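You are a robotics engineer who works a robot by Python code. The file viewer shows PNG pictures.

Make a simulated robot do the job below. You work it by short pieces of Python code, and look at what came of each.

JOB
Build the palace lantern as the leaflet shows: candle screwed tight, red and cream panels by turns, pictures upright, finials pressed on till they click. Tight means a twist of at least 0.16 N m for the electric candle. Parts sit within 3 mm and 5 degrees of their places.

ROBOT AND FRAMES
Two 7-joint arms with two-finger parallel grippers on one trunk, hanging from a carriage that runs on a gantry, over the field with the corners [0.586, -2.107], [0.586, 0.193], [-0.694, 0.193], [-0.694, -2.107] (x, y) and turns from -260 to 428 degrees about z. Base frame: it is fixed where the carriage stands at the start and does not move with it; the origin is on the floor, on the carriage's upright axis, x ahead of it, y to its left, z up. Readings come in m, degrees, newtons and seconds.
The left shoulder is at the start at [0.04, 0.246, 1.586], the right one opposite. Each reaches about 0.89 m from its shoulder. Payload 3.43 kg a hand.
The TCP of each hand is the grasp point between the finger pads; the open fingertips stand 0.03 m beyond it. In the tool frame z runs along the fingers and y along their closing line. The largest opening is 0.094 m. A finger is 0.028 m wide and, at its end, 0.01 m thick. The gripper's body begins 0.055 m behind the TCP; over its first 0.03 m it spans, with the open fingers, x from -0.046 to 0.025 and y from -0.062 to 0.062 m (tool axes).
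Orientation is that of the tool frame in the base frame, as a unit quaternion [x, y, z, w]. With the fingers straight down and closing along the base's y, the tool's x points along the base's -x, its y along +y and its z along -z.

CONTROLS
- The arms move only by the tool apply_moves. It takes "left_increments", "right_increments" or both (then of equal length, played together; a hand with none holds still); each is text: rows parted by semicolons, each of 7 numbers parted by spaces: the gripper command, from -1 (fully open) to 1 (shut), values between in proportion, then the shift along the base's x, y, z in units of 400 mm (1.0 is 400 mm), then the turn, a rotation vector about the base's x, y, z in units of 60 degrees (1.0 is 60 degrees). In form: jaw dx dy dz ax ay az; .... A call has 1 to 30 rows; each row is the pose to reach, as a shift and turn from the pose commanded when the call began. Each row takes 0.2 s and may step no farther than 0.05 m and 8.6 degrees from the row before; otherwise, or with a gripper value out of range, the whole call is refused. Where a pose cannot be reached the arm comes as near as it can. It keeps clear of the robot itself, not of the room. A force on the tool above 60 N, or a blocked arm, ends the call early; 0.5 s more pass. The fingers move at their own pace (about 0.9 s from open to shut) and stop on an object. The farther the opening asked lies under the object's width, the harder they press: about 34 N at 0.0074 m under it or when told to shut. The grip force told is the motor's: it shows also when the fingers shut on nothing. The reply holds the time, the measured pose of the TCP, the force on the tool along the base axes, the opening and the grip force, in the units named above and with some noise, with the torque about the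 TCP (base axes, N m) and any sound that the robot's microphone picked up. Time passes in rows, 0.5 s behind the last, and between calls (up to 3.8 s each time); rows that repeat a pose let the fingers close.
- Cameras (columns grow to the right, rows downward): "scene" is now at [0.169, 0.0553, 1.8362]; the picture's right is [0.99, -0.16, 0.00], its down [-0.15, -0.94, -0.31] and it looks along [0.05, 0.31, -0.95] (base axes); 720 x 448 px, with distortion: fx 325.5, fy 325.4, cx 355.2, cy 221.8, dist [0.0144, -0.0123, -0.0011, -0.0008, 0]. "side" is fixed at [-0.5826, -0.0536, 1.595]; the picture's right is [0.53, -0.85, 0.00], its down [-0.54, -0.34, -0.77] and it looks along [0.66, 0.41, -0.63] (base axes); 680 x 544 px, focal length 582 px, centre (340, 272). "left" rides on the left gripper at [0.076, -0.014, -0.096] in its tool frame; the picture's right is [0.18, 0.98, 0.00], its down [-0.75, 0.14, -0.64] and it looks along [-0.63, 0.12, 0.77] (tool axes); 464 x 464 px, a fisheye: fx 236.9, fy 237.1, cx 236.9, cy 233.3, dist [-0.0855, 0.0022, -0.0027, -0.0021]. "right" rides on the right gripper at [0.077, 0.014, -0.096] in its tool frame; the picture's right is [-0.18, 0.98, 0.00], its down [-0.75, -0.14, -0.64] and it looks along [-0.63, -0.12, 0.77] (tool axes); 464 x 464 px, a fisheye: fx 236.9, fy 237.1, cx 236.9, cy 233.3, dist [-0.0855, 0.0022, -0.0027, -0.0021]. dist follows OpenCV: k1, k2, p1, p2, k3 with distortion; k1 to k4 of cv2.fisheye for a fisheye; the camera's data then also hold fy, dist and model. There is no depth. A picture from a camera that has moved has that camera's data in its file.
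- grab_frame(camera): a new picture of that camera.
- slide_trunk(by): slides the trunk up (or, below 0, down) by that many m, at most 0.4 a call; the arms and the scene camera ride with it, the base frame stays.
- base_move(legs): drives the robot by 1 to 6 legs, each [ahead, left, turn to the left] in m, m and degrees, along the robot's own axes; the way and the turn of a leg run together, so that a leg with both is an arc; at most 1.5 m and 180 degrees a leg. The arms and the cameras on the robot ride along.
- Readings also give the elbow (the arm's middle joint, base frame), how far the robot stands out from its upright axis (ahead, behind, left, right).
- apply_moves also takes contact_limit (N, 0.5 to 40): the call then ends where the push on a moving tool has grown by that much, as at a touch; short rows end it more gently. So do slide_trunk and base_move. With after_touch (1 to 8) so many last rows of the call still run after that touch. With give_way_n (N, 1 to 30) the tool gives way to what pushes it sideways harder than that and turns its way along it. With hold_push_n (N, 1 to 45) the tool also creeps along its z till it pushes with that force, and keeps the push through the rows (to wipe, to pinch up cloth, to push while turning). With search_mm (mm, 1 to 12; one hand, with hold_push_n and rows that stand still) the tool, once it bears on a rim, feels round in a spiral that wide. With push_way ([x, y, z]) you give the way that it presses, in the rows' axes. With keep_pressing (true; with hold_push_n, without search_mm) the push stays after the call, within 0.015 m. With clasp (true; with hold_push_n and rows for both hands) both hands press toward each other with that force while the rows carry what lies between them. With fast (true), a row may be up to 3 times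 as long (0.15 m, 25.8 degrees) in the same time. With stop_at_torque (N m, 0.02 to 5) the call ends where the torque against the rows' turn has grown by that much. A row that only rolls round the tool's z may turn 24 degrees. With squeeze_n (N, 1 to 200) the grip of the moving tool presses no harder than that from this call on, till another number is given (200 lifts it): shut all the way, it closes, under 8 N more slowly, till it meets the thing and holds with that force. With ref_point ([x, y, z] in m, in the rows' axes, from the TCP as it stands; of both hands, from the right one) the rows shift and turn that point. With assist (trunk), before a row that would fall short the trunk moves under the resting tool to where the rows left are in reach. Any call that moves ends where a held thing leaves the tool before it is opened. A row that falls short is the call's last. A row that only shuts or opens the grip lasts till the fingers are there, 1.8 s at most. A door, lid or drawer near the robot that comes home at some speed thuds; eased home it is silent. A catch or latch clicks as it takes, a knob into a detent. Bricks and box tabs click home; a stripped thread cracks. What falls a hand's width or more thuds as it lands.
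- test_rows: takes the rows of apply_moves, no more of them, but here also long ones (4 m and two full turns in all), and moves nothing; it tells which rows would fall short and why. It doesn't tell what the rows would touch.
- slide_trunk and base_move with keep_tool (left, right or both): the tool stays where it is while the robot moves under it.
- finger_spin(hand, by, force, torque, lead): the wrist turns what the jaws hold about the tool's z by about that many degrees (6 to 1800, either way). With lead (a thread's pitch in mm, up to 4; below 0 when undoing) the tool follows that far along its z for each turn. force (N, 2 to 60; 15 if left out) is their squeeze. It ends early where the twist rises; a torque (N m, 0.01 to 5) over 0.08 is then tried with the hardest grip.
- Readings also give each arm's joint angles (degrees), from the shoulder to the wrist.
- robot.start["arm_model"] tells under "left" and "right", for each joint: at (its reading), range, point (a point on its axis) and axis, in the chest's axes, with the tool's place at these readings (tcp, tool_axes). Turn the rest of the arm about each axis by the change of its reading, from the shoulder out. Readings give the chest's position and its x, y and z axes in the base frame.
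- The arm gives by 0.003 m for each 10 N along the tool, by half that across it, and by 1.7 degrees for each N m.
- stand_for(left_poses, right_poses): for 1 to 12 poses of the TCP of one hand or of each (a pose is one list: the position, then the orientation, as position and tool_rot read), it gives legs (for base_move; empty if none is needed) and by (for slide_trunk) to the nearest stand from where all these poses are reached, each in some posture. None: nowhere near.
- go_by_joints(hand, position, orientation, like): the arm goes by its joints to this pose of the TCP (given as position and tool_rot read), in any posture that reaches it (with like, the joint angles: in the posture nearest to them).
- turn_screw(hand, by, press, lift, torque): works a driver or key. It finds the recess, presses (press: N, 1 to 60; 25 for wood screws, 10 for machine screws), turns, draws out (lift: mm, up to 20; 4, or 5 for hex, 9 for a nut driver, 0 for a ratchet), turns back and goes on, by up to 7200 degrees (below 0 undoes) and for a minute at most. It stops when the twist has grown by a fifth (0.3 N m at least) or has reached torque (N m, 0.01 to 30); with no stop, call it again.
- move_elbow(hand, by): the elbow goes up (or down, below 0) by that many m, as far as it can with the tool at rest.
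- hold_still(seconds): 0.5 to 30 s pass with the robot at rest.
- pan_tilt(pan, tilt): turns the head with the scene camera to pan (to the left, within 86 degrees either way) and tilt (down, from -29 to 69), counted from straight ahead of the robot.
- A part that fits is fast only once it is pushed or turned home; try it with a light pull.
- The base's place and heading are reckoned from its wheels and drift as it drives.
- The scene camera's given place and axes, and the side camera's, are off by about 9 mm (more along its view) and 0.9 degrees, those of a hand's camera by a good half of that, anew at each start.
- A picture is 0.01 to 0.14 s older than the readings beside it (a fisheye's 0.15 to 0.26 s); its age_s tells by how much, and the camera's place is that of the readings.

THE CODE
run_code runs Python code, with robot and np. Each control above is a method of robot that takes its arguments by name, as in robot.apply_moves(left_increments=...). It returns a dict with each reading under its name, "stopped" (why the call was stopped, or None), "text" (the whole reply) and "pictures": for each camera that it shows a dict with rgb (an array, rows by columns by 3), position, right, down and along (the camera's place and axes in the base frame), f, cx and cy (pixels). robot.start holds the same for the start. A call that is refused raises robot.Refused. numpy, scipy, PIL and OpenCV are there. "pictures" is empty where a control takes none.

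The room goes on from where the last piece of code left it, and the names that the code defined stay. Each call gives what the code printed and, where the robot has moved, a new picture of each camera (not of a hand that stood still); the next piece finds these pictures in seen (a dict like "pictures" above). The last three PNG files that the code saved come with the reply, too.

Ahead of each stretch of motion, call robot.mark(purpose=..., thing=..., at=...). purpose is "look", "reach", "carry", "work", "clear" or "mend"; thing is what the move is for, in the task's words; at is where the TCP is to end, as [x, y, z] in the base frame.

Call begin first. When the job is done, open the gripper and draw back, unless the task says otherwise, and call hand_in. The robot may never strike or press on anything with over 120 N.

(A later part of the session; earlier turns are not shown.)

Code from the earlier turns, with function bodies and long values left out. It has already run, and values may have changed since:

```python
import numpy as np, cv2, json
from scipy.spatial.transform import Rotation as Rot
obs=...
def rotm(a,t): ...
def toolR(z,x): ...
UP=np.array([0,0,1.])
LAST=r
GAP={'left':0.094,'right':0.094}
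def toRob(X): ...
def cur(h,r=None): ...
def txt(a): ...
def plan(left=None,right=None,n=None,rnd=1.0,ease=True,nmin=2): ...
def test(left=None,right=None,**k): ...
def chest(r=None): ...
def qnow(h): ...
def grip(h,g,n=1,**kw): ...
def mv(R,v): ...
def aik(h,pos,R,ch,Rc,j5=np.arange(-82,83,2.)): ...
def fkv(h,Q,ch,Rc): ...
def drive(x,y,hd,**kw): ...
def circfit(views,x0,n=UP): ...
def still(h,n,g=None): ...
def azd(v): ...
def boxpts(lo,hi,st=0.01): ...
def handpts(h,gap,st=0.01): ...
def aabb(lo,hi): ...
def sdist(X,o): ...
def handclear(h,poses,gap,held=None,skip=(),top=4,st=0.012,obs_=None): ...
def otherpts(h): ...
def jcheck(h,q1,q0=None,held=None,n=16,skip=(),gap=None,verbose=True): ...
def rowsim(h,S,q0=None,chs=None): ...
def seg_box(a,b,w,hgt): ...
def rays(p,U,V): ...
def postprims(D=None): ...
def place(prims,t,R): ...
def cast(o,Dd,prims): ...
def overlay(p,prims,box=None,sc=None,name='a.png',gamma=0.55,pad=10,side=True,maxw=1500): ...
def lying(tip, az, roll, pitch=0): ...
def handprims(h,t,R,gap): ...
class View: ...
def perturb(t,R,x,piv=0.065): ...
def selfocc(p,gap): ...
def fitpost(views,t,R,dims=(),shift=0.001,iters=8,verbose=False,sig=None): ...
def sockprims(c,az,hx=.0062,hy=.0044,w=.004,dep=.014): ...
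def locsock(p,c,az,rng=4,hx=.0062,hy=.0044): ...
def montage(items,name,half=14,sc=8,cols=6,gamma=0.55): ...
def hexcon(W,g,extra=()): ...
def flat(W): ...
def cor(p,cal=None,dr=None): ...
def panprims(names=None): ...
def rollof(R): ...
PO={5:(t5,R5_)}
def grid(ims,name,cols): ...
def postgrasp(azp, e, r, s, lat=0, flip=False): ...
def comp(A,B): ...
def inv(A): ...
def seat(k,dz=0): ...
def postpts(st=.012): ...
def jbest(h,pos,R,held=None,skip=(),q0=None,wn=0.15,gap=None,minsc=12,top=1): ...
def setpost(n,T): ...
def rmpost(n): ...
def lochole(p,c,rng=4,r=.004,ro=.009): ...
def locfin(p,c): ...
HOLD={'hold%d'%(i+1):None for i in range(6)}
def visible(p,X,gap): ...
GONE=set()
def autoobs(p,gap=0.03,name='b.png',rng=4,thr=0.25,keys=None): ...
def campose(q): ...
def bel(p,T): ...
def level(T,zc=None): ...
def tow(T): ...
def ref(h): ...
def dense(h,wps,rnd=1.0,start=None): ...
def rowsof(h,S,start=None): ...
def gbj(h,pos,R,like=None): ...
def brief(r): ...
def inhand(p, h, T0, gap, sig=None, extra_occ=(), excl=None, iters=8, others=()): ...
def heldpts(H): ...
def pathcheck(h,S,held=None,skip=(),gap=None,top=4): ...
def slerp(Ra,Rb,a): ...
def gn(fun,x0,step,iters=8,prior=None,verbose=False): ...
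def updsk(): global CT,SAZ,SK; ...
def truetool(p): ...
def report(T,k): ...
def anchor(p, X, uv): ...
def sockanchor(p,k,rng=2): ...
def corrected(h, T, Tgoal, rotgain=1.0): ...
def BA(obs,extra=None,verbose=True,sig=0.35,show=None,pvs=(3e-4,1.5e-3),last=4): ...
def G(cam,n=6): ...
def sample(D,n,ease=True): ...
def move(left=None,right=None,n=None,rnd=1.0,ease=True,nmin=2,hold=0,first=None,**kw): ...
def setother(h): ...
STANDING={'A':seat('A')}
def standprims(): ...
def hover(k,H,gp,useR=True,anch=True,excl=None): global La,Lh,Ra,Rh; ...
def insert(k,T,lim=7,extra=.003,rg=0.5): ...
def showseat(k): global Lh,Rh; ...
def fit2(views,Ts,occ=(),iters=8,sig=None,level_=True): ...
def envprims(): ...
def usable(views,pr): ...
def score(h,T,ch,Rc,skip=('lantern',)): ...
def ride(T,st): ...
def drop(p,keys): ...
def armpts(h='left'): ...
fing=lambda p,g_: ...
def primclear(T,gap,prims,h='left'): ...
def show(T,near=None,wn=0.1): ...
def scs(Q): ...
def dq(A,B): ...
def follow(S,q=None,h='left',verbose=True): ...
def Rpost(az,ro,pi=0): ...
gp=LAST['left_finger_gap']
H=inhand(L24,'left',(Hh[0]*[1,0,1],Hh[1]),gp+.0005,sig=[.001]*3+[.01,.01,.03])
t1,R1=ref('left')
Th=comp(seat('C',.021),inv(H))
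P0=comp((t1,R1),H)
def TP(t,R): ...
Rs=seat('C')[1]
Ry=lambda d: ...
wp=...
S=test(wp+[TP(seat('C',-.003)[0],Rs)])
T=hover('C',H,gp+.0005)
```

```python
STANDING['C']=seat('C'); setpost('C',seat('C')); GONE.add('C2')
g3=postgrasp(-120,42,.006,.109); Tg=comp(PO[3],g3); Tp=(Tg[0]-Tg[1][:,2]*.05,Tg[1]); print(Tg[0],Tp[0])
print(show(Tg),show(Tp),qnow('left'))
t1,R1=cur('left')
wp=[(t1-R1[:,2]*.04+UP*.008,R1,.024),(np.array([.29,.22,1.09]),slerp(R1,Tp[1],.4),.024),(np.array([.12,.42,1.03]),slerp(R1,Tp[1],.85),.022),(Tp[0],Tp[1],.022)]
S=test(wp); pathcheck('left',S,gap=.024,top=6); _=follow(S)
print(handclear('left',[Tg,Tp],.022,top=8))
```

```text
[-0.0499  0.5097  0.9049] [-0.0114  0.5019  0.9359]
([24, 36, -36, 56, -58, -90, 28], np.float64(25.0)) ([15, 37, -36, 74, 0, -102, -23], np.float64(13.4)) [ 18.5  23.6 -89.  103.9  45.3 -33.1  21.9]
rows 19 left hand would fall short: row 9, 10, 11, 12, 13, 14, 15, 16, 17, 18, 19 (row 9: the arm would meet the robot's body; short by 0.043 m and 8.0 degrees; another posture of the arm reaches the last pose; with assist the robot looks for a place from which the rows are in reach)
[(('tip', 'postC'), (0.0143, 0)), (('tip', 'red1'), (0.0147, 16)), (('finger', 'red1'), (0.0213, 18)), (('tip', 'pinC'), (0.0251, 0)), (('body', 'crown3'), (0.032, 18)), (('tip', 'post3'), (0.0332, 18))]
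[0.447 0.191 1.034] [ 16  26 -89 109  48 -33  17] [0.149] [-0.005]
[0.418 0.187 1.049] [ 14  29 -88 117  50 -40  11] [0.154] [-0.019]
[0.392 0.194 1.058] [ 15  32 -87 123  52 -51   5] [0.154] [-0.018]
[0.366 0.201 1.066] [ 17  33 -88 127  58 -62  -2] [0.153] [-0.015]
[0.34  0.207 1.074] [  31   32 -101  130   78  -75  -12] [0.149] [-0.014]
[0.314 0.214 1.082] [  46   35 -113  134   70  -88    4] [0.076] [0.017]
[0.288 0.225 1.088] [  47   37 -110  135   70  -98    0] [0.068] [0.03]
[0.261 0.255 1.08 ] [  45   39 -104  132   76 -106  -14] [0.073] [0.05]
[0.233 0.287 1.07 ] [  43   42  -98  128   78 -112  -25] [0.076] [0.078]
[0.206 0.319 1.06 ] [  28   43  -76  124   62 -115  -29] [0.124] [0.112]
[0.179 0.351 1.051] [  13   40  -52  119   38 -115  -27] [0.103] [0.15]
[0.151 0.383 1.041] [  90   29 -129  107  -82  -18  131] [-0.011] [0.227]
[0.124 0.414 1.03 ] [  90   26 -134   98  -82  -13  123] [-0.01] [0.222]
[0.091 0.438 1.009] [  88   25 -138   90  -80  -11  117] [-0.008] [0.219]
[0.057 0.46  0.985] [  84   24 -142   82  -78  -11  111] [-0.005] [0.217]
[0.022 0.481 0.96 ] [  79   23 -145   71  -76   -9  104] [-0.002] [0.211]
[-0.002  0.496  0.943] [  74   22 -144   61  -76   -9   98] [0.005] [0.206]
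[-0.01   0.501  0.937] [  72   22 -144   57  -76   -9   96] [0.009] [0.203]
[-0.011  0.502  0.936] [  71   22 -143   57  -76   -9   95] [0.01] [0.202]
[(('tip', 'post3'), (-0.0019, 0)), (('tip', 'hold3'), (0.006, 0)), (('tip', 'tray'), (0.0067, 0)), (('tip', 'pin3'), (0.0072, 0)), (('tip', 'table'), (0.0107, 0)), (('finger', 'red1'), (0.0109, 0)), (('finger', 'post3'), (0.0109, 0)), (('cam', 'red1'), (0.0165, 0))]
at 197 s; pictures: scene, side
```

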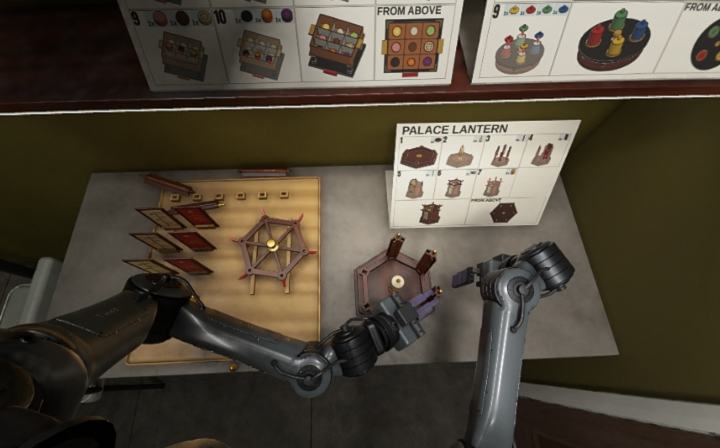

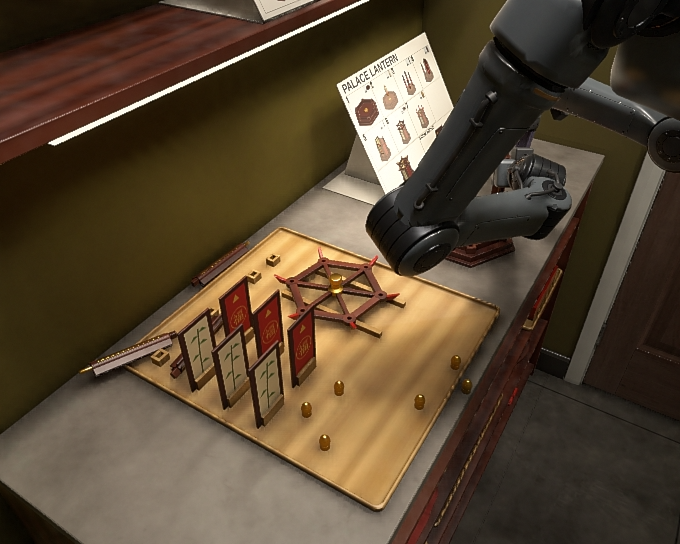

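```python
wp=[(t1-R1[:,2]*.04+UP*.005,R1,.024),(np.array([.32,.25,1.06]),toolR([.45,.6,-.66],[-.7,-.2,-.6]),.024),(np.array([.16,.41,1.02]),toolR([-.25,.5,-.83],[-1,-.3,0]),.022),(Tp[0]+[.045,0,.03],slerp(Tp[1],toolR([-.25,.5,-.83],[-1,-.3,0]),.3),.022),(Tp[0],Tp[1],.022)]
GAP['left']=.024
S=test(wp); pathcheck('left',S,gap=.024,top=6); _=follow(S)
```

```text
rows 18 left hand would fall short: row 10, 11, 12, 13, 14, 15, 16, 17, 18 (row 10: the arm would meet the robot's body; short by 0.031 m and 6.0 degrees; another posture of the arm reaches the last pose; with assist the robot looks for a place from which the rows are in reach)
[(('tip', 'postC'), (0.0143, 0)), (('tip', 'red1'), (0.016, 17)), (('finger', 'red1'), (0.0213, 17)), (('tip', 'pinC'), (0.0256, 0)), (('body', 'crown3'), (0.032, 17)), (('tip', 'post3'), (0.0332, 17))]
[0.446 0.191 1.033] [ 16  26 -89 109  48 -33  17] [0.149] [-0.005]
[0.415 0.195 1.045] [ 14  29 -88 115  52 -38  10] [0.154] [-0.02]
[0.384 0.212 1.05 ] [ 15  32 -89 120  58 -46   1] [0.154] [-0.021]
[0.353 0.23  1.055] [ 14  33 -88 123  66 -52 -11] [0.156] [-0.02]
[0.323 0.249 1.058] [ 13  33 -85 125  76 -57 -27] [0.158] [-0.019]
[0.295 0.275 1.054] [ 14  34 -82 126  82 -65 -36] [0.157] [0.001]
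[0.268 0.302 1.047] [  1  27 -61 125  82 -67 -58] [0.184] [0.025]
[0.24 0.33 1.04] [-11   8 -36 122  82 -62 -90] [0.193] [0.028]
[0.213 0.357 1.033] [ -11   -8  -20  119   82  -56 -113] [0.16] [0.004]
[0.186 0.384 1.026] [  -7  -16  -10  114   82  -49 -127] [0.135] [-0.033]
[0.157 0.412 1.018] [  -1  -19   -2  108   82  -44 -135] [0.119] [-0.046]
[0.122 0.438 1.004] [   5  -19    7  100   82  -40 -140] [0.113] [-0.043]
[0.086 0.464 0.988] [  11  -17   13   91   82  -36 -142] [0.103] [-0.016]
[0.05  0.49  0.973] [  17  -13   18   79   82  -32 -142] [0.107] [0.022]
[0.018 0.502 0.955] [  22  -10   21   67   82  -27 -140] [0.119] [0.045]
[-0.003  0.502  0.942] [  24   -7   23   58   82  -23 -137] [0.11] [0.059]
[-0.01   0.502  0.937] [  26   -7   23   54   82  -22 -136] [0.107] [0.065]
[-0.011  0.502  0.936] [  26   -6   23   53   82  -22 -136] [0.107] [0.066]
at 197 s; pictures: scene, side
```

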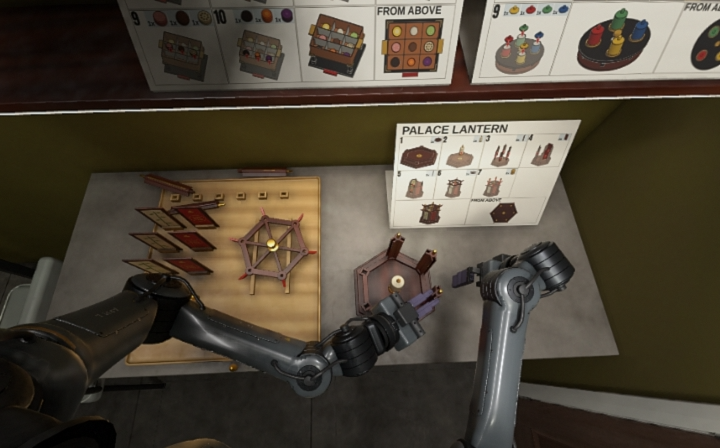

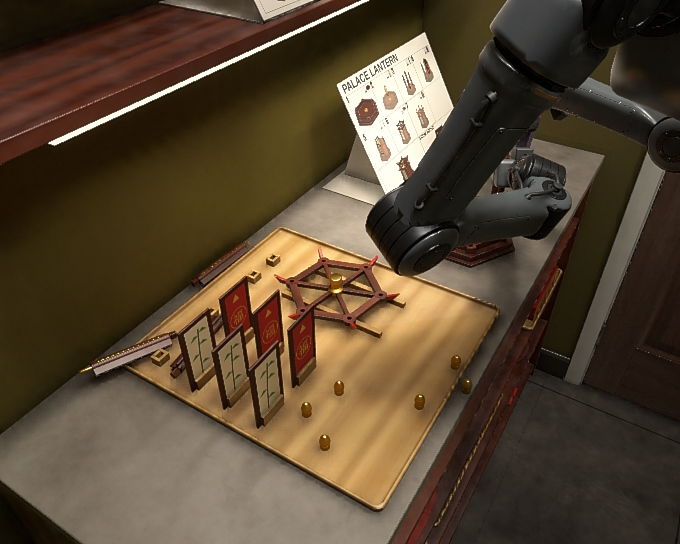

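```python
def qat(T,qn,h='left'):
    Q=aik(h,T[0],T[1],*chest()); return Q[np.argmin(((Q-qn)**2).sum(1))]
def jway(qs,n=4,h='left',gap=0.02):
    out=[]
    for a,b in zip(qs[:-1],qs[1:]):
        T,Rt,P,A=fkv(h,a+(b-a)*np.linspace(0,1,n+1)[1:,None],*chest()); out+=[(t,R,gap) for t,R in zip(T,Rt)]
    return out
Tb=(t1-R1[:,2]*.06+np.array([-.02,0,.02]),R1); qb=qat(Tb,qnow('left')); print(qb)
Tq=(Tp[0]+[.05,0.0,.045],Tp[1])
qe=jbest('left',*Tq,q0=qb,gap=.024)
T_,R_=jcheck('left',qe,qb,gap=.024,n=10)
for t,R in zip(T_,R_): print(t.round(3),R[:,2].round(2))
wp=[(t1-R1[:,2]*.035,R1,.024)]+jway([qb,qe],5,gap=.022)+[(Tp[0],Tp[1],.022)]
S=test(wp); pathcheck('left',S,gap=.024,top=6)
```

```text
[ 12.0712  32.3388 -90.3835 120.2939  54.     -32.7079   9.561 ]
q [  19.   36.  -40.   79.    6. -110.  -28.] score 4.6
dev 0.112 sink 0.043 env 0.114 body -0.040 [(('tip', 'flame'), (0.0119, 3)), (('tip', 'crtip2'), (0.0145, 11)), (('tip', 'base'), (0.0197, 6)), (('tip', 'candle'), (0.0202, 3))]
dev 0.111 sink 0.042 env 0.114 body -0.040 [(('tip', 'flame'), (0.0173, 2)), (('tip', 'candle'), (0.0192, 2)), (('tip', 'base'), (0.0203, 4)), (('tip', 'crown1'), (0.0205, 6))]
[0.398 0.174 1.064] [ 0.79  0.46 -0.41]
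[0.389 0.219 1.026] [ 0.68  0.5  -0.53]
[0.37  0.268 0.992] [ 0.54  0.55 -0.64]
[0.34  0.319 0.966] [ 0.37  0.59 -0.72]
[0.3   0.368 0.948] [ 0.17  0.6  -0.78]
[0.253 0.412 0.939] [-0.05  0.59 -0.8 ]
[0.2   0.449 0.938] [-0.26  0.54 -0.8 ]
[0.145 0.476 0.946] [-0.46  0.45 -0.76]
[0.09  0.494 0.96 ] [-0.64  0.32 -0.7 ]
[0.039 0.502 0.981] [-0.77  0.16 -0.62]
rows 19 every row is in reach
[(('tip', 'flame'), (0.0103, 3)), (('tip', 'postC'), (0.0137, 0)), (('tip', 'red1'), (0.016, 18)), (('tip', 'candle'), (0.0191, 3)), (('tip', 'base'), (0.0213, 6)), (('finger', 'red1'), (0.0213, 18))]
at 197 s; pictures: scene, side
```

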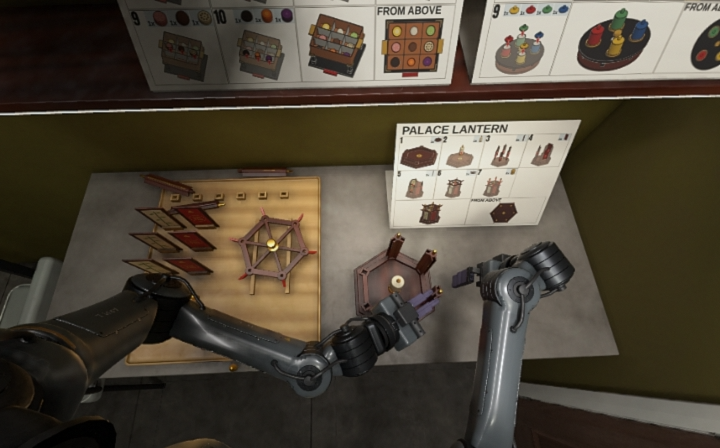

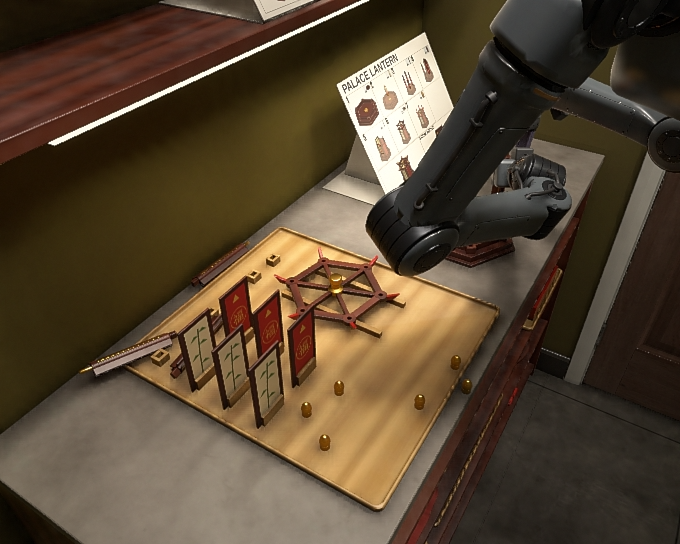

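```python
jw=jway([qb,qe],5,gap=.022); off=[[-.02,0,.02],[-.03,0,.035],[-.015,0,.035],[0,0,.025],[0,0,0]]
wp=[(t1-R1[:,2]*.04,R1,.024)]+[(w[0]+o,w[1],w[2]) for w,o in zip(jw,off)]+[(Tp[0],Tp[1],.022)]
S=test(wp+[(Tg[0],Tg[1],.022)]); S,A=plan(wp); pathcheck('left',S,gap=.024,top=6)
txt_=robot.test_rows(left_increments=txt(A['left']))['text']; print(txt_)
if 'every row' in txt_:
    robot.mark(purpose='reach',thing='post',at=[float(v) for v in toRob(Tg[0])])
    move(wp,first=.024)
    L25=G('left'); Rr=G('right'); Sd=G('side')
    autoobs(L25,.022,keys=list(HOLD)+['cr%d'%i for i in range(1,7)])
    overlay(L25,place(postprims(),*PO[3]),name='a.png',pad=25)
```

```text
rows 20 every row is in reach
[(('tip', 'postC'), (0.0149, 0)), (('tip', 'red1'), (0.016, 18)), (('finger', 'red1'), (0.0213, 18)), (('tip', 'pinC'), (0.0273, 0)), (('body', 'crown3'), (0.032, 18)), (('tip', 'post3'), (0.0332, 18))]
every row is in reach
t 202.4 stopped: None
  left [-0.0141, 0.5018, 0.9356] F [0.5, 0.5, -0.4] T [0.0, 0.01, 0.0] gap 0.0217 grip 0.1 q [19.8, 36.7, -51.0, 68.5, 40.8, -102.1, -54.5]
  left joints allow a turn about the tool's z of: [210.0, -20.0] | chest position: [0.2313, -0.0984, 1.468]
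  err mm [-1.4 -0.1 -0.3] deg [-0.11  0.4  -0.02]
['hold5 0.03 (-0.0 0.1)', 'hold6 0.04 (0.2 0.5)']
at 202 s; pictures: scene, left, side, b.png, a.png
```

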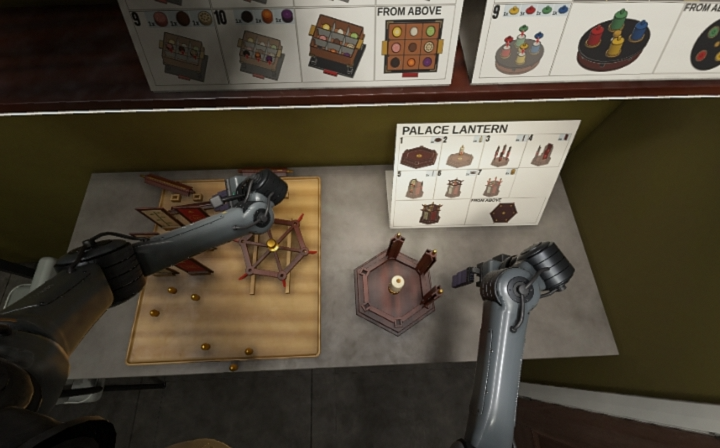

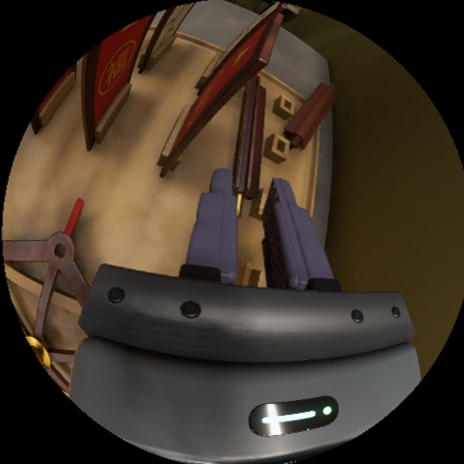

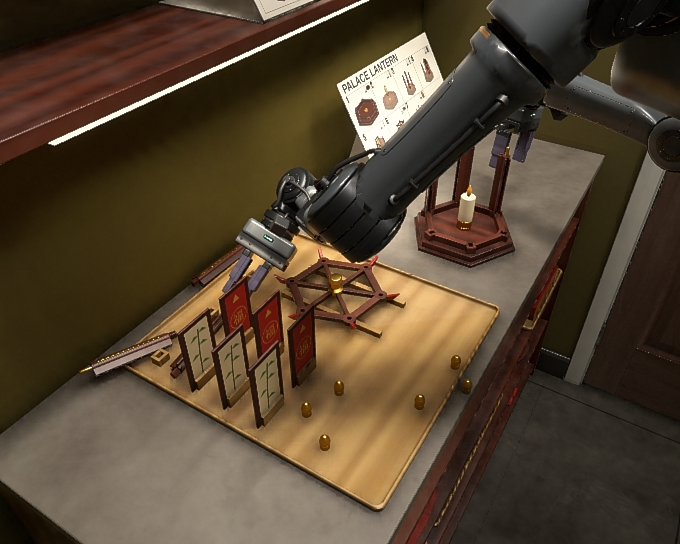

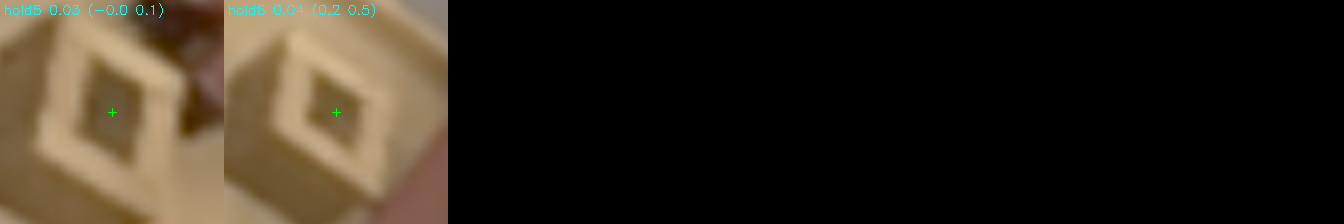

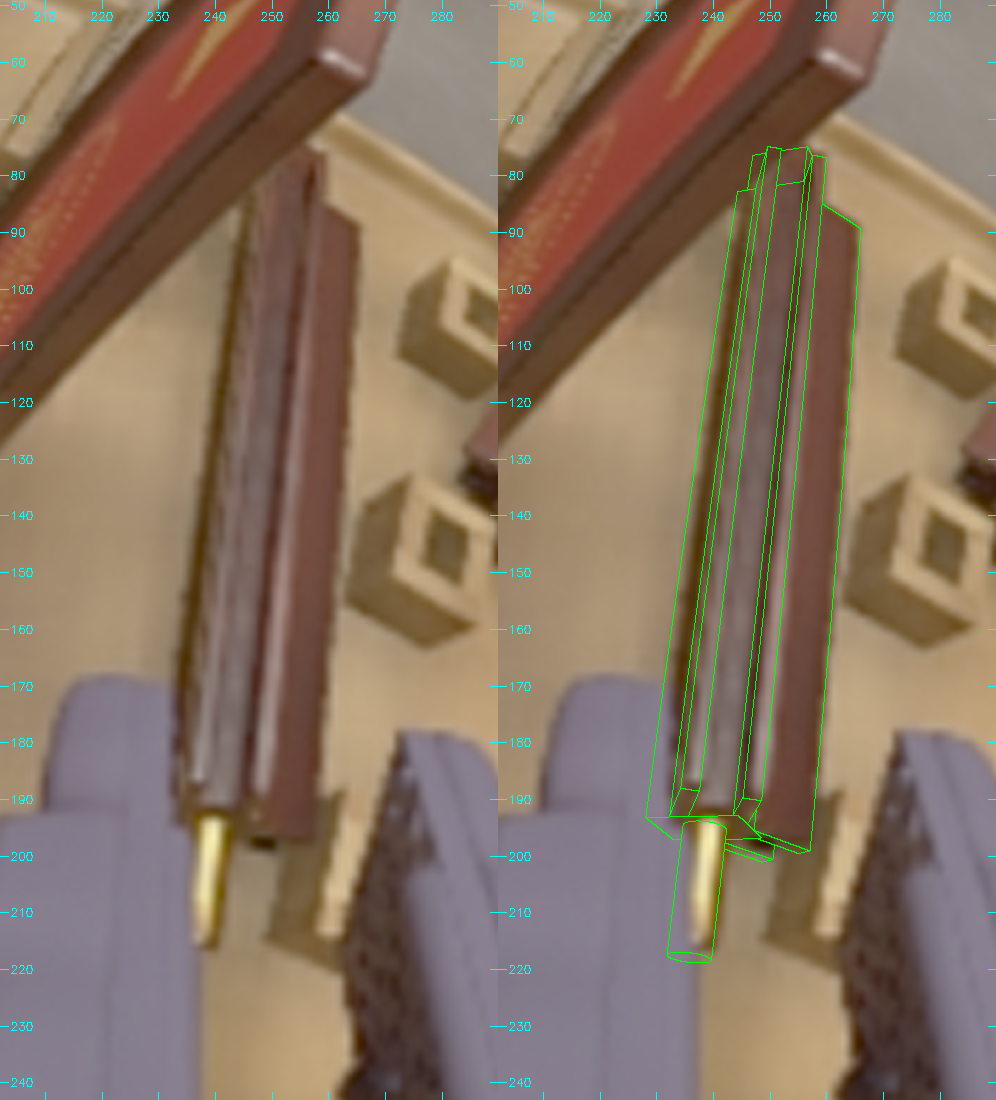

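```python
W=BA(obs,flat,last=1,verbose=False)
tt,RR,_=fitpost([(L25,dict(occ=fing(L25,.022)+envprims(),pad=3,grow=3))],*PO[3],shift=0,sig=[.002,.002,.0005,.02,.005,.02])
PO[3]=(tt,RR); Pb=bel(L25,PO[3]); print(Pb[0]-PO[3][0],rollof(RR))
Tg=comp(Pb,g3); print(primclear(Tg,.022,place(postprims(),*Pb)), handclear('left',[Tg],.022,top=8))
robot.mark(purpose='reach',thing='post',at=[float(v) for v in toRob(Tg[0])])
move([(Tg[0]-Tg[1][:,2]*.02,Tg[1],.021),(Tg[0],Tg[1],.021)],n=5,contact_limit=4)
L26=G('left'); Hh=inhand(L26,'left',comp(inv(cur('left')),Pb),.021,sig=[.002]*3+[.02,.02,.03],extra_occ=envprims()); print(Hh[0],inv(g3)[0],np.degrees(Rot.from_matrix(Hh[1]@g3[1]).as_rotvec()))
overlay(L26,place(postprims(),*comp(cur('left'),Hh)),name='a.png',pad=25)
```

```text
cost 131 rms 0.0405 dx [-0.62 -0.9  -0.48] [ 0.1  -0.24 -0.54] sd [0.21 0.47 0.26] [0.36 0.16 0.42] shifts []
[ 0.      0.0001 -0.    ] 141.77269981929194
[5.5, 102.1, 5.3, 13.6, 5.6, 5.6, 13.3, 8.7] [(('tip', 'post3'), (-0.0016, 0)), (('tip', 'hold3'), (0.0071, 0)), (('tip', 'pin3'), (0.0079, 0)), (('tip', 'tray'), (0.0082, 0)), (('finger', 'red1'), (0.011, 0)), (('finger', 'post3'), (0.0114, 0)), (('tip', 'table'), (0.0122, 0)), (('cam', 'red1'), (0.0166, 0))]
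t 204.9 stopped: None
  left [-0.0509, 0.509, 0.9066] F [-0.2, -0.1, 0.5] T [-0.01, -0.02, 0.0] gap 0.0217 grip 0.0 q [16.2, 33.9, -42.5, 61.4, 38.5, -92.8, -56.5]
  left joints allow a turn about the tool's z of: [230.0, -360.0] | chest position: [0.2313, -0.0984, 1.468]
  err mm [ 0.8 -0.8  0.2] deg [-0.05 -0.02  0.14]
cost 221 rms 0.0558 dx [ 0.63  0.27 -0.4 ] [ 0.04 -0.25 -0.82] sd [0.2  0.43 0.24] [0.41 0.2  0.5 ] shifts []
[0.0605 0.0004 0.1237] [ 0.0607 -0.      0.122 ] [ 0.5637 -0.2027  0.523 ]
at 205 s; pictures: scene, left, side, a.png
```

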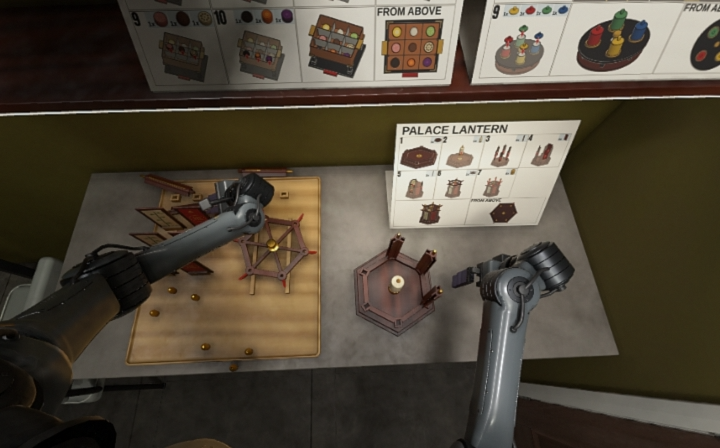

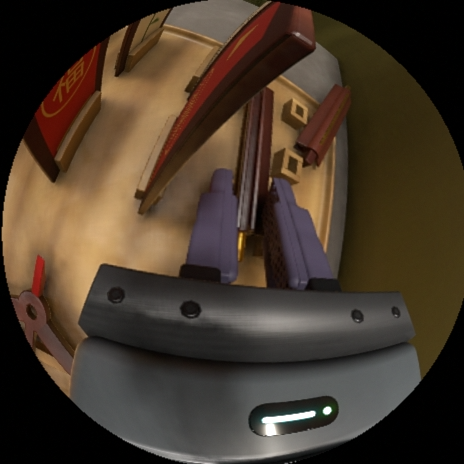

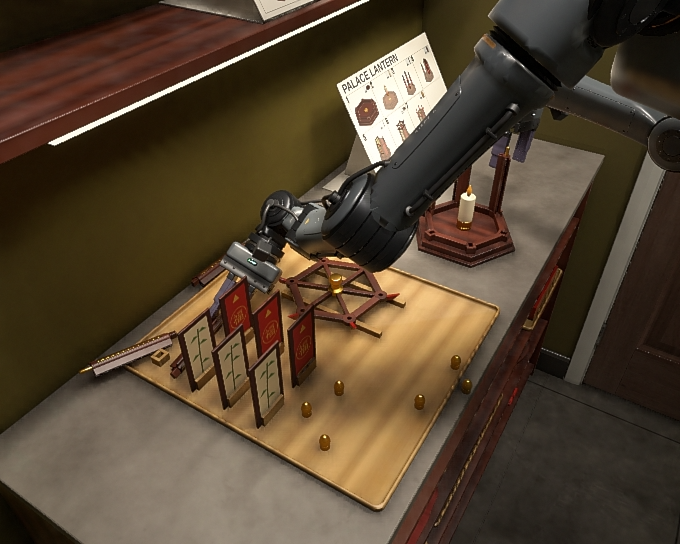

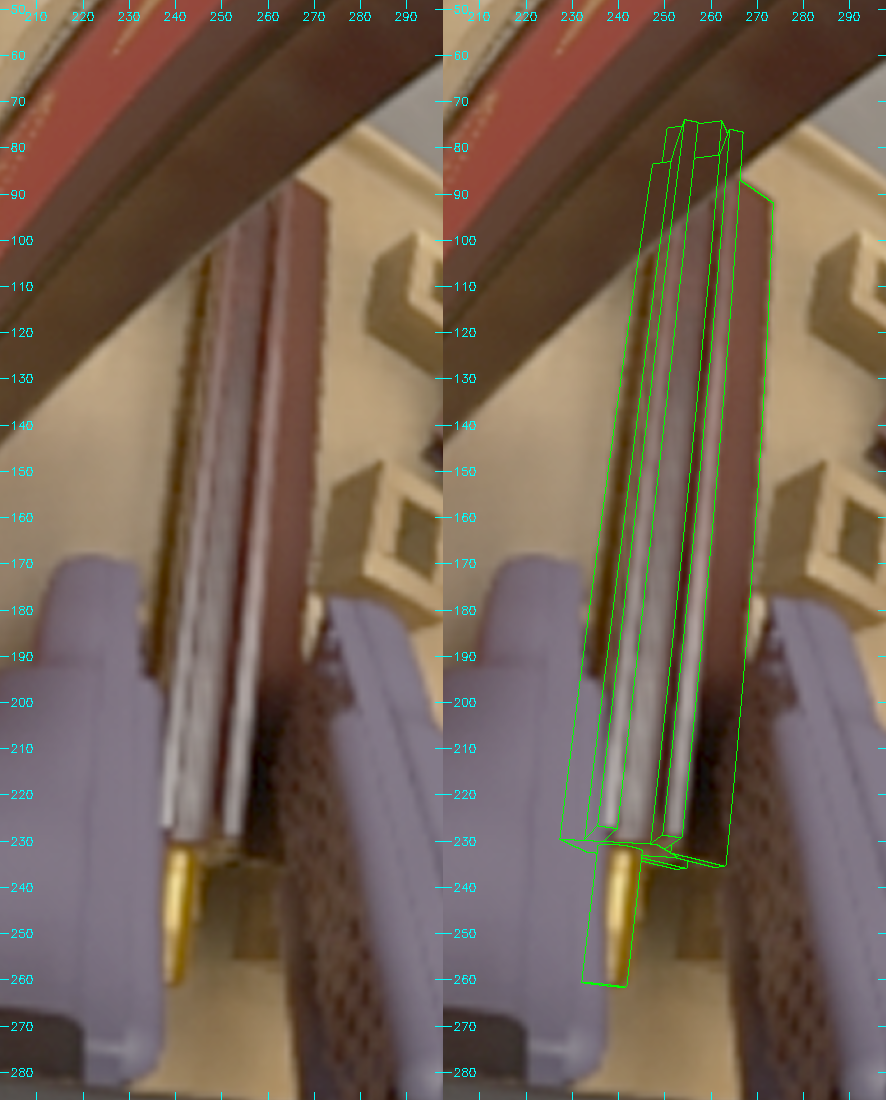

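```python
grip('left',0.0,squeeze_n=32); gp=LAST['left_finger_gap']
L27=G('left'); H=inhand(L27,'left',(Hh[0]*[1,0,1],Hh[1]),gp+.0005,sig=[.001]*3+[.01,.01,.03],extra_occ=envprims()); print(H[0],np.degrees(Rot.from_matrix(H[1]@g3[1]).as_rotvec()))
rmpost(3); setother('left')
t1,R1=ref('left'); Th=comp(seat('D',.021),inv(H)); print(Th,show(Th),show(Th,qnow('left'),.15))
P0=comp((t1,R1),H); Rs=seat('D')[1]; ax=P0[1][:,2]
wp=[(t1+[.012,0,.022],R1,0.0),(t1+[.075,.006,.05],R1,0.0),TP(P0[0]+[.185,0.005,.075],rotm(np.array([1.,0,0]),np.radians(8))@Ry(-12)@P0[1]),TP([.14,.36,.975],slerp(P0[1],Rs,.5)),TP([.31,.215,.96],slerp(P0[1],Rs,.9)),TP(seat('D',.045)[0]+[-.02,-.005,0],Rs),(Th[0],Th[1],0.0)]
S=test(wp); pathcheck('left',S,heldpts(H),gap=.011,top=8); _=follow(S)
```

```text
t 205.7 stopped: None
  left [-0.0513, 0.5088, 0.9074] F [0.0, 0.3, 1.1] T [0.02, 0.01, 0.01] gap 0.0103 grip 33.6 q [16.2, 34.1, -42.6, 61.7, 38.5, -92.9, -56.5]
  left joints allow a turn about the tool's z of: [230.0, -360.0] | chest position: [0.2312, -0.0984, 1.468]
cost 65 rms 0.0466 dx [ 0.07 -0.02 -0.09] [-0.08 -0.26  1.33] sd [0.25 0.56 0.98] [0.49 0.31 0.85] shifts []
[ 0.0605 -0.0004  0.1238] [-0.1281 -0.2614 -0.6397]
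(array([0.3941, 0.1967, 1.0508]), array([[-0.6433,  0.5023,  0.5778],
       [ 0.3781,  0.8647, -0.3306],
       [-0.6657,  0.0058, -0.7462]])) ([32, 36, -61, 113, -58, -19, 43], np.float64(25.0)) ([32, 36, -61, 113, -58, -19, 43], np.float64(25.0))
rows 20 left hand would fall short: row 5, 6, 7, 8, 9, 10, 11, 12, 13, 14, 15, 16, 17, 18, 19, 20 (row 5: the arm would meet the robot's body; short by 0.032 m and 4.0 degrees; another posture of the arm reaches the last pose; with assist the robot looks for a place from which the rows are in reach)
[(('held', 'hold3'), (0.0049, 0)), (('held', 'hold4'), (0.0083, 0)), (('held', 'base'), (0.0092, 19)), (('held', 'hold5'), (0.0157, 0)), (('finger', 'red1'), (0.0191, 0)), (('held', 'tray'), (0.0194, 0)), (('held', 'hold2'), (0.0228, 0)), (('held', 'table'), (0.0234, 0))]
[-0.035  0.51   0.926] [ 18  36 -46  66  40 -98 -57] [0.062] [0.203]
[0.005 0.514 0.948] [  23   36  -51   68   40 -104  -55] [0.1] [0.202]
[0.048 0.513 0.969] [  26   35  -54   72   40 -108  -52] [0.115] [0.202]
[0.09  0.509 0.99 ] [  28   35  -56   78   42 -110  -50] [0.123] [0.202]
[0.126 0.499 1.011] [  29   35  -57   84   44 -112  -49] [0.094] [0.203]
[0.142 0.472 1.026] [  25   37  -54   93   46 -114  -54] [0.069] [0.206]
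[0.157 0.443 1.042] [  18   36  -45  103   40 -115  -55] [0.05] [0.202]
[0.172 0.414 1.057] [   9   30  -31  111   26 -115  -54] [0.041] [0.181]
[0.187 0.386 1.072] [  86   41 -111  111  -82  -18   99] [0.] [0.252]
[0.202 0.357 1.087] [  86   45 -108  117  -80  -16   96] [0.017] [0.243]
[0.218 0.331 1.094] [  84   47 -105  122  -76  -15   92] [0.021] [0.228]
[0.236 0.307 1.095] [  82   50 -103  125  -70  -16   88] [0.02] [0.217]
[0.253 0.283 1.095] [  81   52 -103  128  -62  -16   82] [0.021] [0.207]
[0.271 0.259 1.096] [  78   54 -104  129  -54  -15   76] [0.021] [0.196]
[0.288 0.235 1.097] [  76   55 -104  130  -46  -14   69] [0.021] [0.183]
[0.318 0.215 1.091] [  71   52 -103  128  -40  -13   63] [0.015] [0.172]
[0.36  0.198 1.078] [  68   46 -103  123  -34  -12   59] [0.009] [0.169]
[0.385 0.195 1.061] [  65   42 -102  117  -32  -11   57] [0.011] [0.175]
[0.393 0.196 1.052] [  64   40 -102  115  -32  -10   55] [0.013] [0.179]
[0.394 0.197 1.051] [  64   40 -101  115  -32  -10   55] [0.013] [0.179]
at 206 s; pictures: scene, left, side
```

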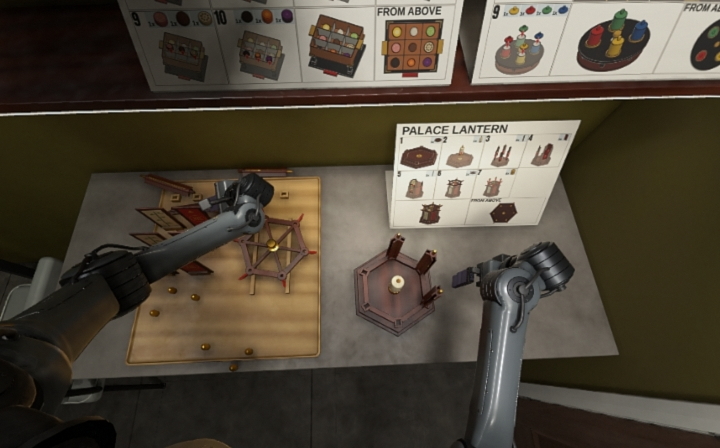

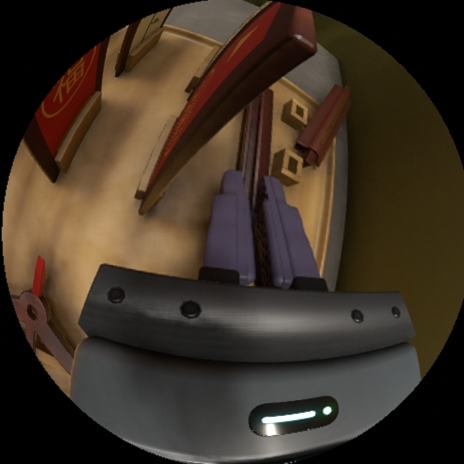

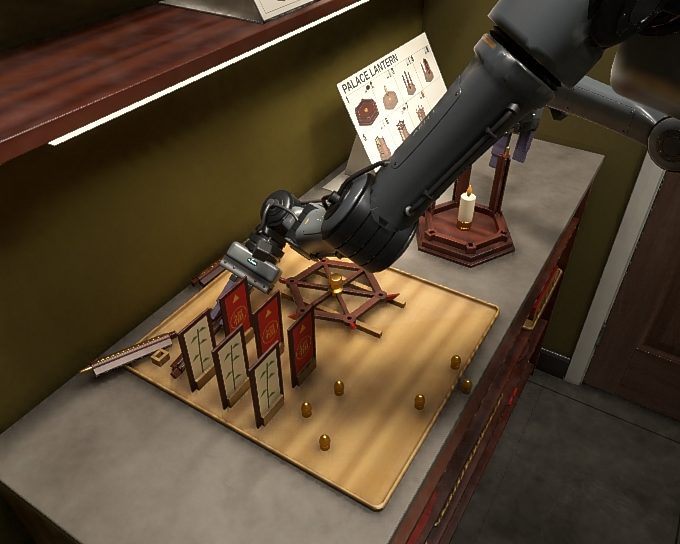

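```python
w1=(t1+[.008,0,.022],R1,0.0); w2=TP(P0[0]+[.075,0.006,.04],Ry(-8)@P0[1]); w3=TP(P0[0]+[.165,0.015,.05],rotm(np.array([1.,0,0]),np.radians(6))@Ry(-25)@P0[1])
S=test([w1,w2,w3]); qq=follow(S)
Tq=comp(seat('D',.06),inv(H)); Tq=(Tq[0]+[-.03,-.005,0],Tq[1]); qe=jbest('left',*Tq,heldpts(H),q0=qq[-1],gap=.011)
jw=jway([qq[-1],qe],5,gap=0.0)
for w in jw: P=comp(w[:2],H); print(w[0].round(3),'tenon',(P[0]-P[1][:,2]*.013).round(3),w[1][:,2].round(2))
wp=[w1,w2,w3]+jw+[TP(seat('D',.035)[0],Rs),(Th[0],Th[1],0.0)]
S=test(wp); pathcheck('left',S,heldpts(H),gap=.011,top=8)
```

```text
rows 7 every row is in reach
[-0.039  0.51   0.926] [ 17  36 -44  67  40 -97 -57] [0.058] [0.204]
[-0.005  0.513  0.951] [  18   37  -43   73   40 -101  -58] [0.091] [0.206]
[0.029 0.515 0.972] [  18   36  -41   78   42 -103  -60] [0.114] [0.204]
[0.058 0.515 0.991] [  16   35  -37   84   44 -103  -61] [0.105] [0.201]
[0.079 0.515 1.004] [  15   34  -34   88   46 -103  -62] [0.086] [0.197]
[0.086 0.515 1.008] [  15   33  -33   89   46 -102  -62] [0.08] [0.195]
[0.087 0.515 1.009] [  15   33  -32   89   46 -102  -62] [0.079] [0.194]
q [ 32.  41. -57. 122. -62. -18.  49.] score 22.0
dev 0.196 sink 0.000 env 0.039 body 0.163 [(('held', 'leaf'), (-0.0127, 10)), (('held', 'leaf2'), (-0.0051, 10)), (('held', 'wall'), (-0.0022, 5)), (('held', 'postA'), (0.0027, 12))]
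[0.178 0.558 1.053] tenon [0.079 0.622 0.959] [-0.24  0.6  -0.76]
[0.292 0.539 1.088] tenon [0.245 0.642 0.988] [ 0.16  0.73 -0.67]
[0.385 0.452 1.104] tenon [0.401 0.55  0.991] [ 0.55  0.54 -0.63]
[0.415 0.322 1.1  ] tenon [0.467 0.37  0.968] [ 0.73  0.12 -0.68]
[0.364 0.192 1.09 ] tenon [0.397 0.173 0.944] [ 0.58 -0.33 -0.75]
rows 23 every row is in reach
[(('held', 'leaf'), (-0.0127, 14)), (('held', 'leaf2'), (-0.0021, 13)), (('held', 'candle'), (-0.0016, 17)), (('held', 'postA'), (-0.001, 16)), (('held', 'flame'), (0.0024, 17)), (('held', 'wall'), (0.0061, 9)), (('held', 'hold3'), (0.007, 0)), (('held', 'hold4'), (0.0091, 0))]
at 206 s; pictures: scene, side
```

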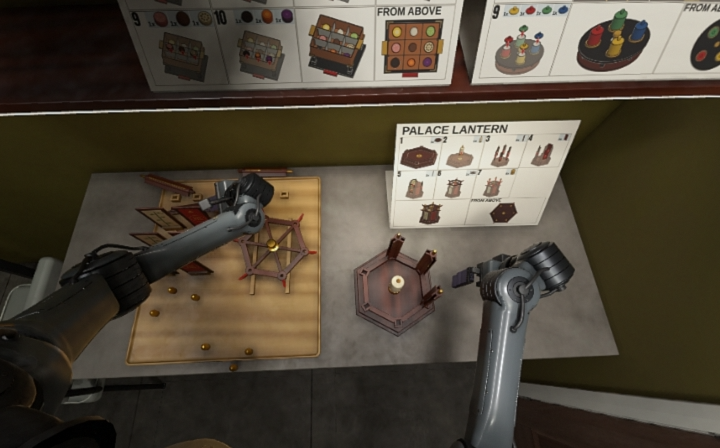

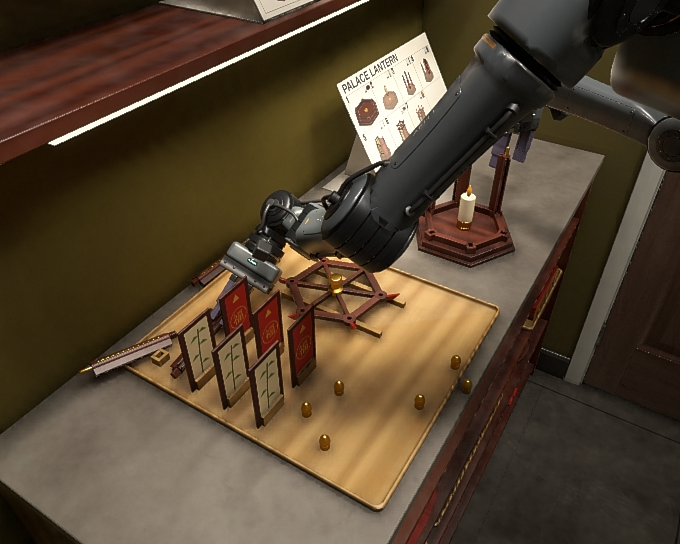

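```python
def blend(q0,q1,a,b=1.0,lift=0.0,n=5,gap=0.0,h='left'):
    s=np.linspace(0,1,n+1); T,Rt,P,A=fkv(h,q0+(q1-q0)*s[:,None],*chest()); out=[]
    for i in range(1,n+1):
        out.append((a*T[i]+(1-a)*(T[0]+(T[-1]-T[0])*s[i])+UP*lift*np.sin(np.pi*s[i]),slerp(slerp(Rt[0],Rt[-1],s[i]),Rt[i],b),gap))
    return out
def reach(wp,h='left',**k):
    S,A=plan(**{h:wp},**k); n=len(A[h]); idx=np.unique(np.linspace(0,n-1,min(n,30)).round().astype(int)); t=robot.test_rows(**{h+'_increments':txt(A[h][idx])})['text']
    return S,n,('every row' in t),t
for a,b in((0,.6),(0,1),(.2,.6),(.2,.8),(.35,.7)):
    wp=[w1,w2,w3]+blend(qq[-1],qe,a,b,.01)+[TP(seat('D',.035)[0],Rs),(Th[0],Th[1],0.0)]
    S,n,ok,t=reach(wp+[TP(seat('D',-.003)[0],Rs)]); print(a,b,n,ok,t[:110]); S,_=plan(wp); pathcheck('left',S,heldpts(H),gap=.011,top=4,skip=('hold3','hold4','base','hold5','hold2'))
```

```text
0 0.6 21 False left hand would fall short: row 12 (row 12: the arm would meet the robot's body; short by 0.01 m and 3.0 degre
[(('finger', 'red1'), (0.0186, 0)), (('held', 'tray'), (0.0195, 0)), (('held', 'table'), (0.0235, 0)), (('tip', 'red1'), (0.0266, 0))]
0 1 24 True every row is in reach
[(('finger', 'red1'), (0.0186, 0)), (('held', 'candle'), (0.0186, 17)), (('held', 'tray'), (0.0197, 0)), (('held', 'table'), (0.0237, 0))]
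0.2 0.6 21 False left hand would fall short: row 12 (row 12: the arm would meet the robot's body; short by 0.026 m and 6.0 degr
[(('finger', 'red1'), (0.0186, 0)), (('held', 'tray'), (0.0195, 0)), (('held', 'candle'), (0.0233, 15)), (('held', 'table'), (0.0235, 0))]
0.2 0.8 22 True every row is in reach
[(('held', 'candle'), (0.0138, 16)), (('finger', 'red1'), (0.0185, 0)), (('held', 'tray'), (0.0191, 0)), (('held', 'table'), (0.0231, 0))]
0.35 0.7 22 False left hand would fall short: row 13 (row 13: the arm would meet the robot's body; short by 0.012 m and 3.0 degr
[(('held', 'candle'), (0.0086, 15)), (('finger', 'red1'), (0.0186, 0)), (('held', 'tray'), (0.0191, 0)), (('held', 'flame'), (0.0191, 15))]
at 206 s; pictures: scene, side
```

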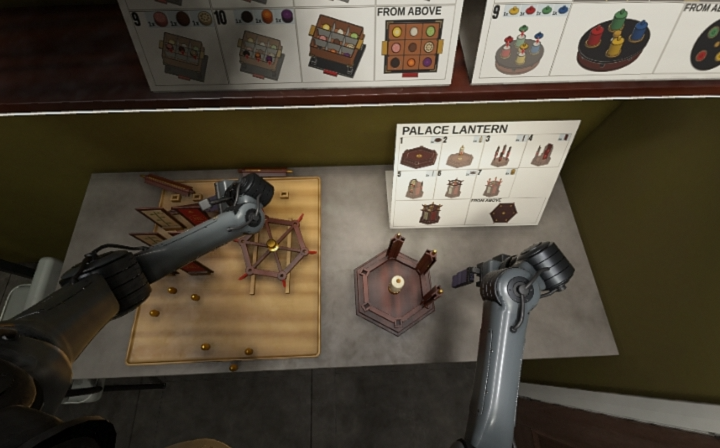

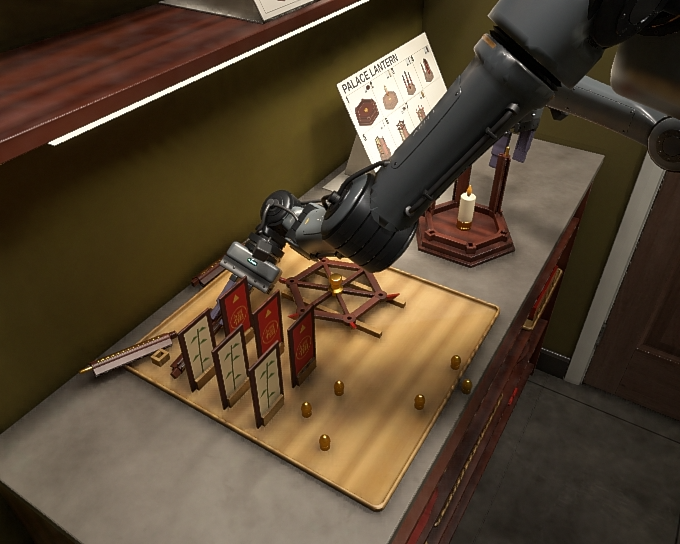

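```python
w1=(t1+[.006,-.002,.022],R1,0.0)
wp=[w1,w2,w3]+blend(qq[-1],qe,0,1,.015)+[TP(seat('D',.035)[0],Rs),(Th[0],Th[1],0.0)]
S,n,ok,t=reach(wp,nmin=25); print(n,ok); pathcheck('left',S,heldpts(H),gap=.011,top=4)
if ok:
    robot.mark(purpose='carry',thing='post',at=[float(v) for v in toRob(comp(seat('D'),inv(H))[0])])
    move(wp,nmin=25)
    T=hover('D',H,gp+.0005)
```

```text
25 True
[(('held', 'hold3'), (0.0059, 0)), (('held', 'base'), (0.0092, 24)), (('held', 'hold4'), (0.0096, 0)), (('held', 'hold5'), (0.0167, 0))]
t 211.1 stopped: None
  left [0.3951, 0.1973, 1.0507] F [-0.6, -0.4, -0.3] T [0.01, 0.02, 0.0] gap 0.0103 grip 34.4 q [47.7, 40.0, -81.0, 113.5, -45.1, -14.1, 49.5]
  left joints allow a turn about the tool's z of: [240.0, -130.0] | chest position: [0.2316, -0.0996, 1.4664]
  err mm [ 1.8 -0.2 -0.1] deg [-0.12  0.26  0.09]
left socket D 0.4 [1.2 1.4]
right socket D 0.3 [-0.1  0.7]
tenon tip - socket mm [ 1.19 -0.41  7.77] (rad,tan) [0.42 1.19] rot [-0.12  0.26  0.09]
cost 315 rms 0.0512 dx [ 0.26  1.58 -0.29] [-0.04  0.59  1.3 ] sd [0.2  0.44 0.47] [0.37 0.19 0.56] shifts []
tenon tip - socket mm [2.7  0.15 7.47] (rad,tan) [-0.13  2.7 ] rot [0.47 0.31 1.39]
at 211 s; pictures: scene, left, side, a.png
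```

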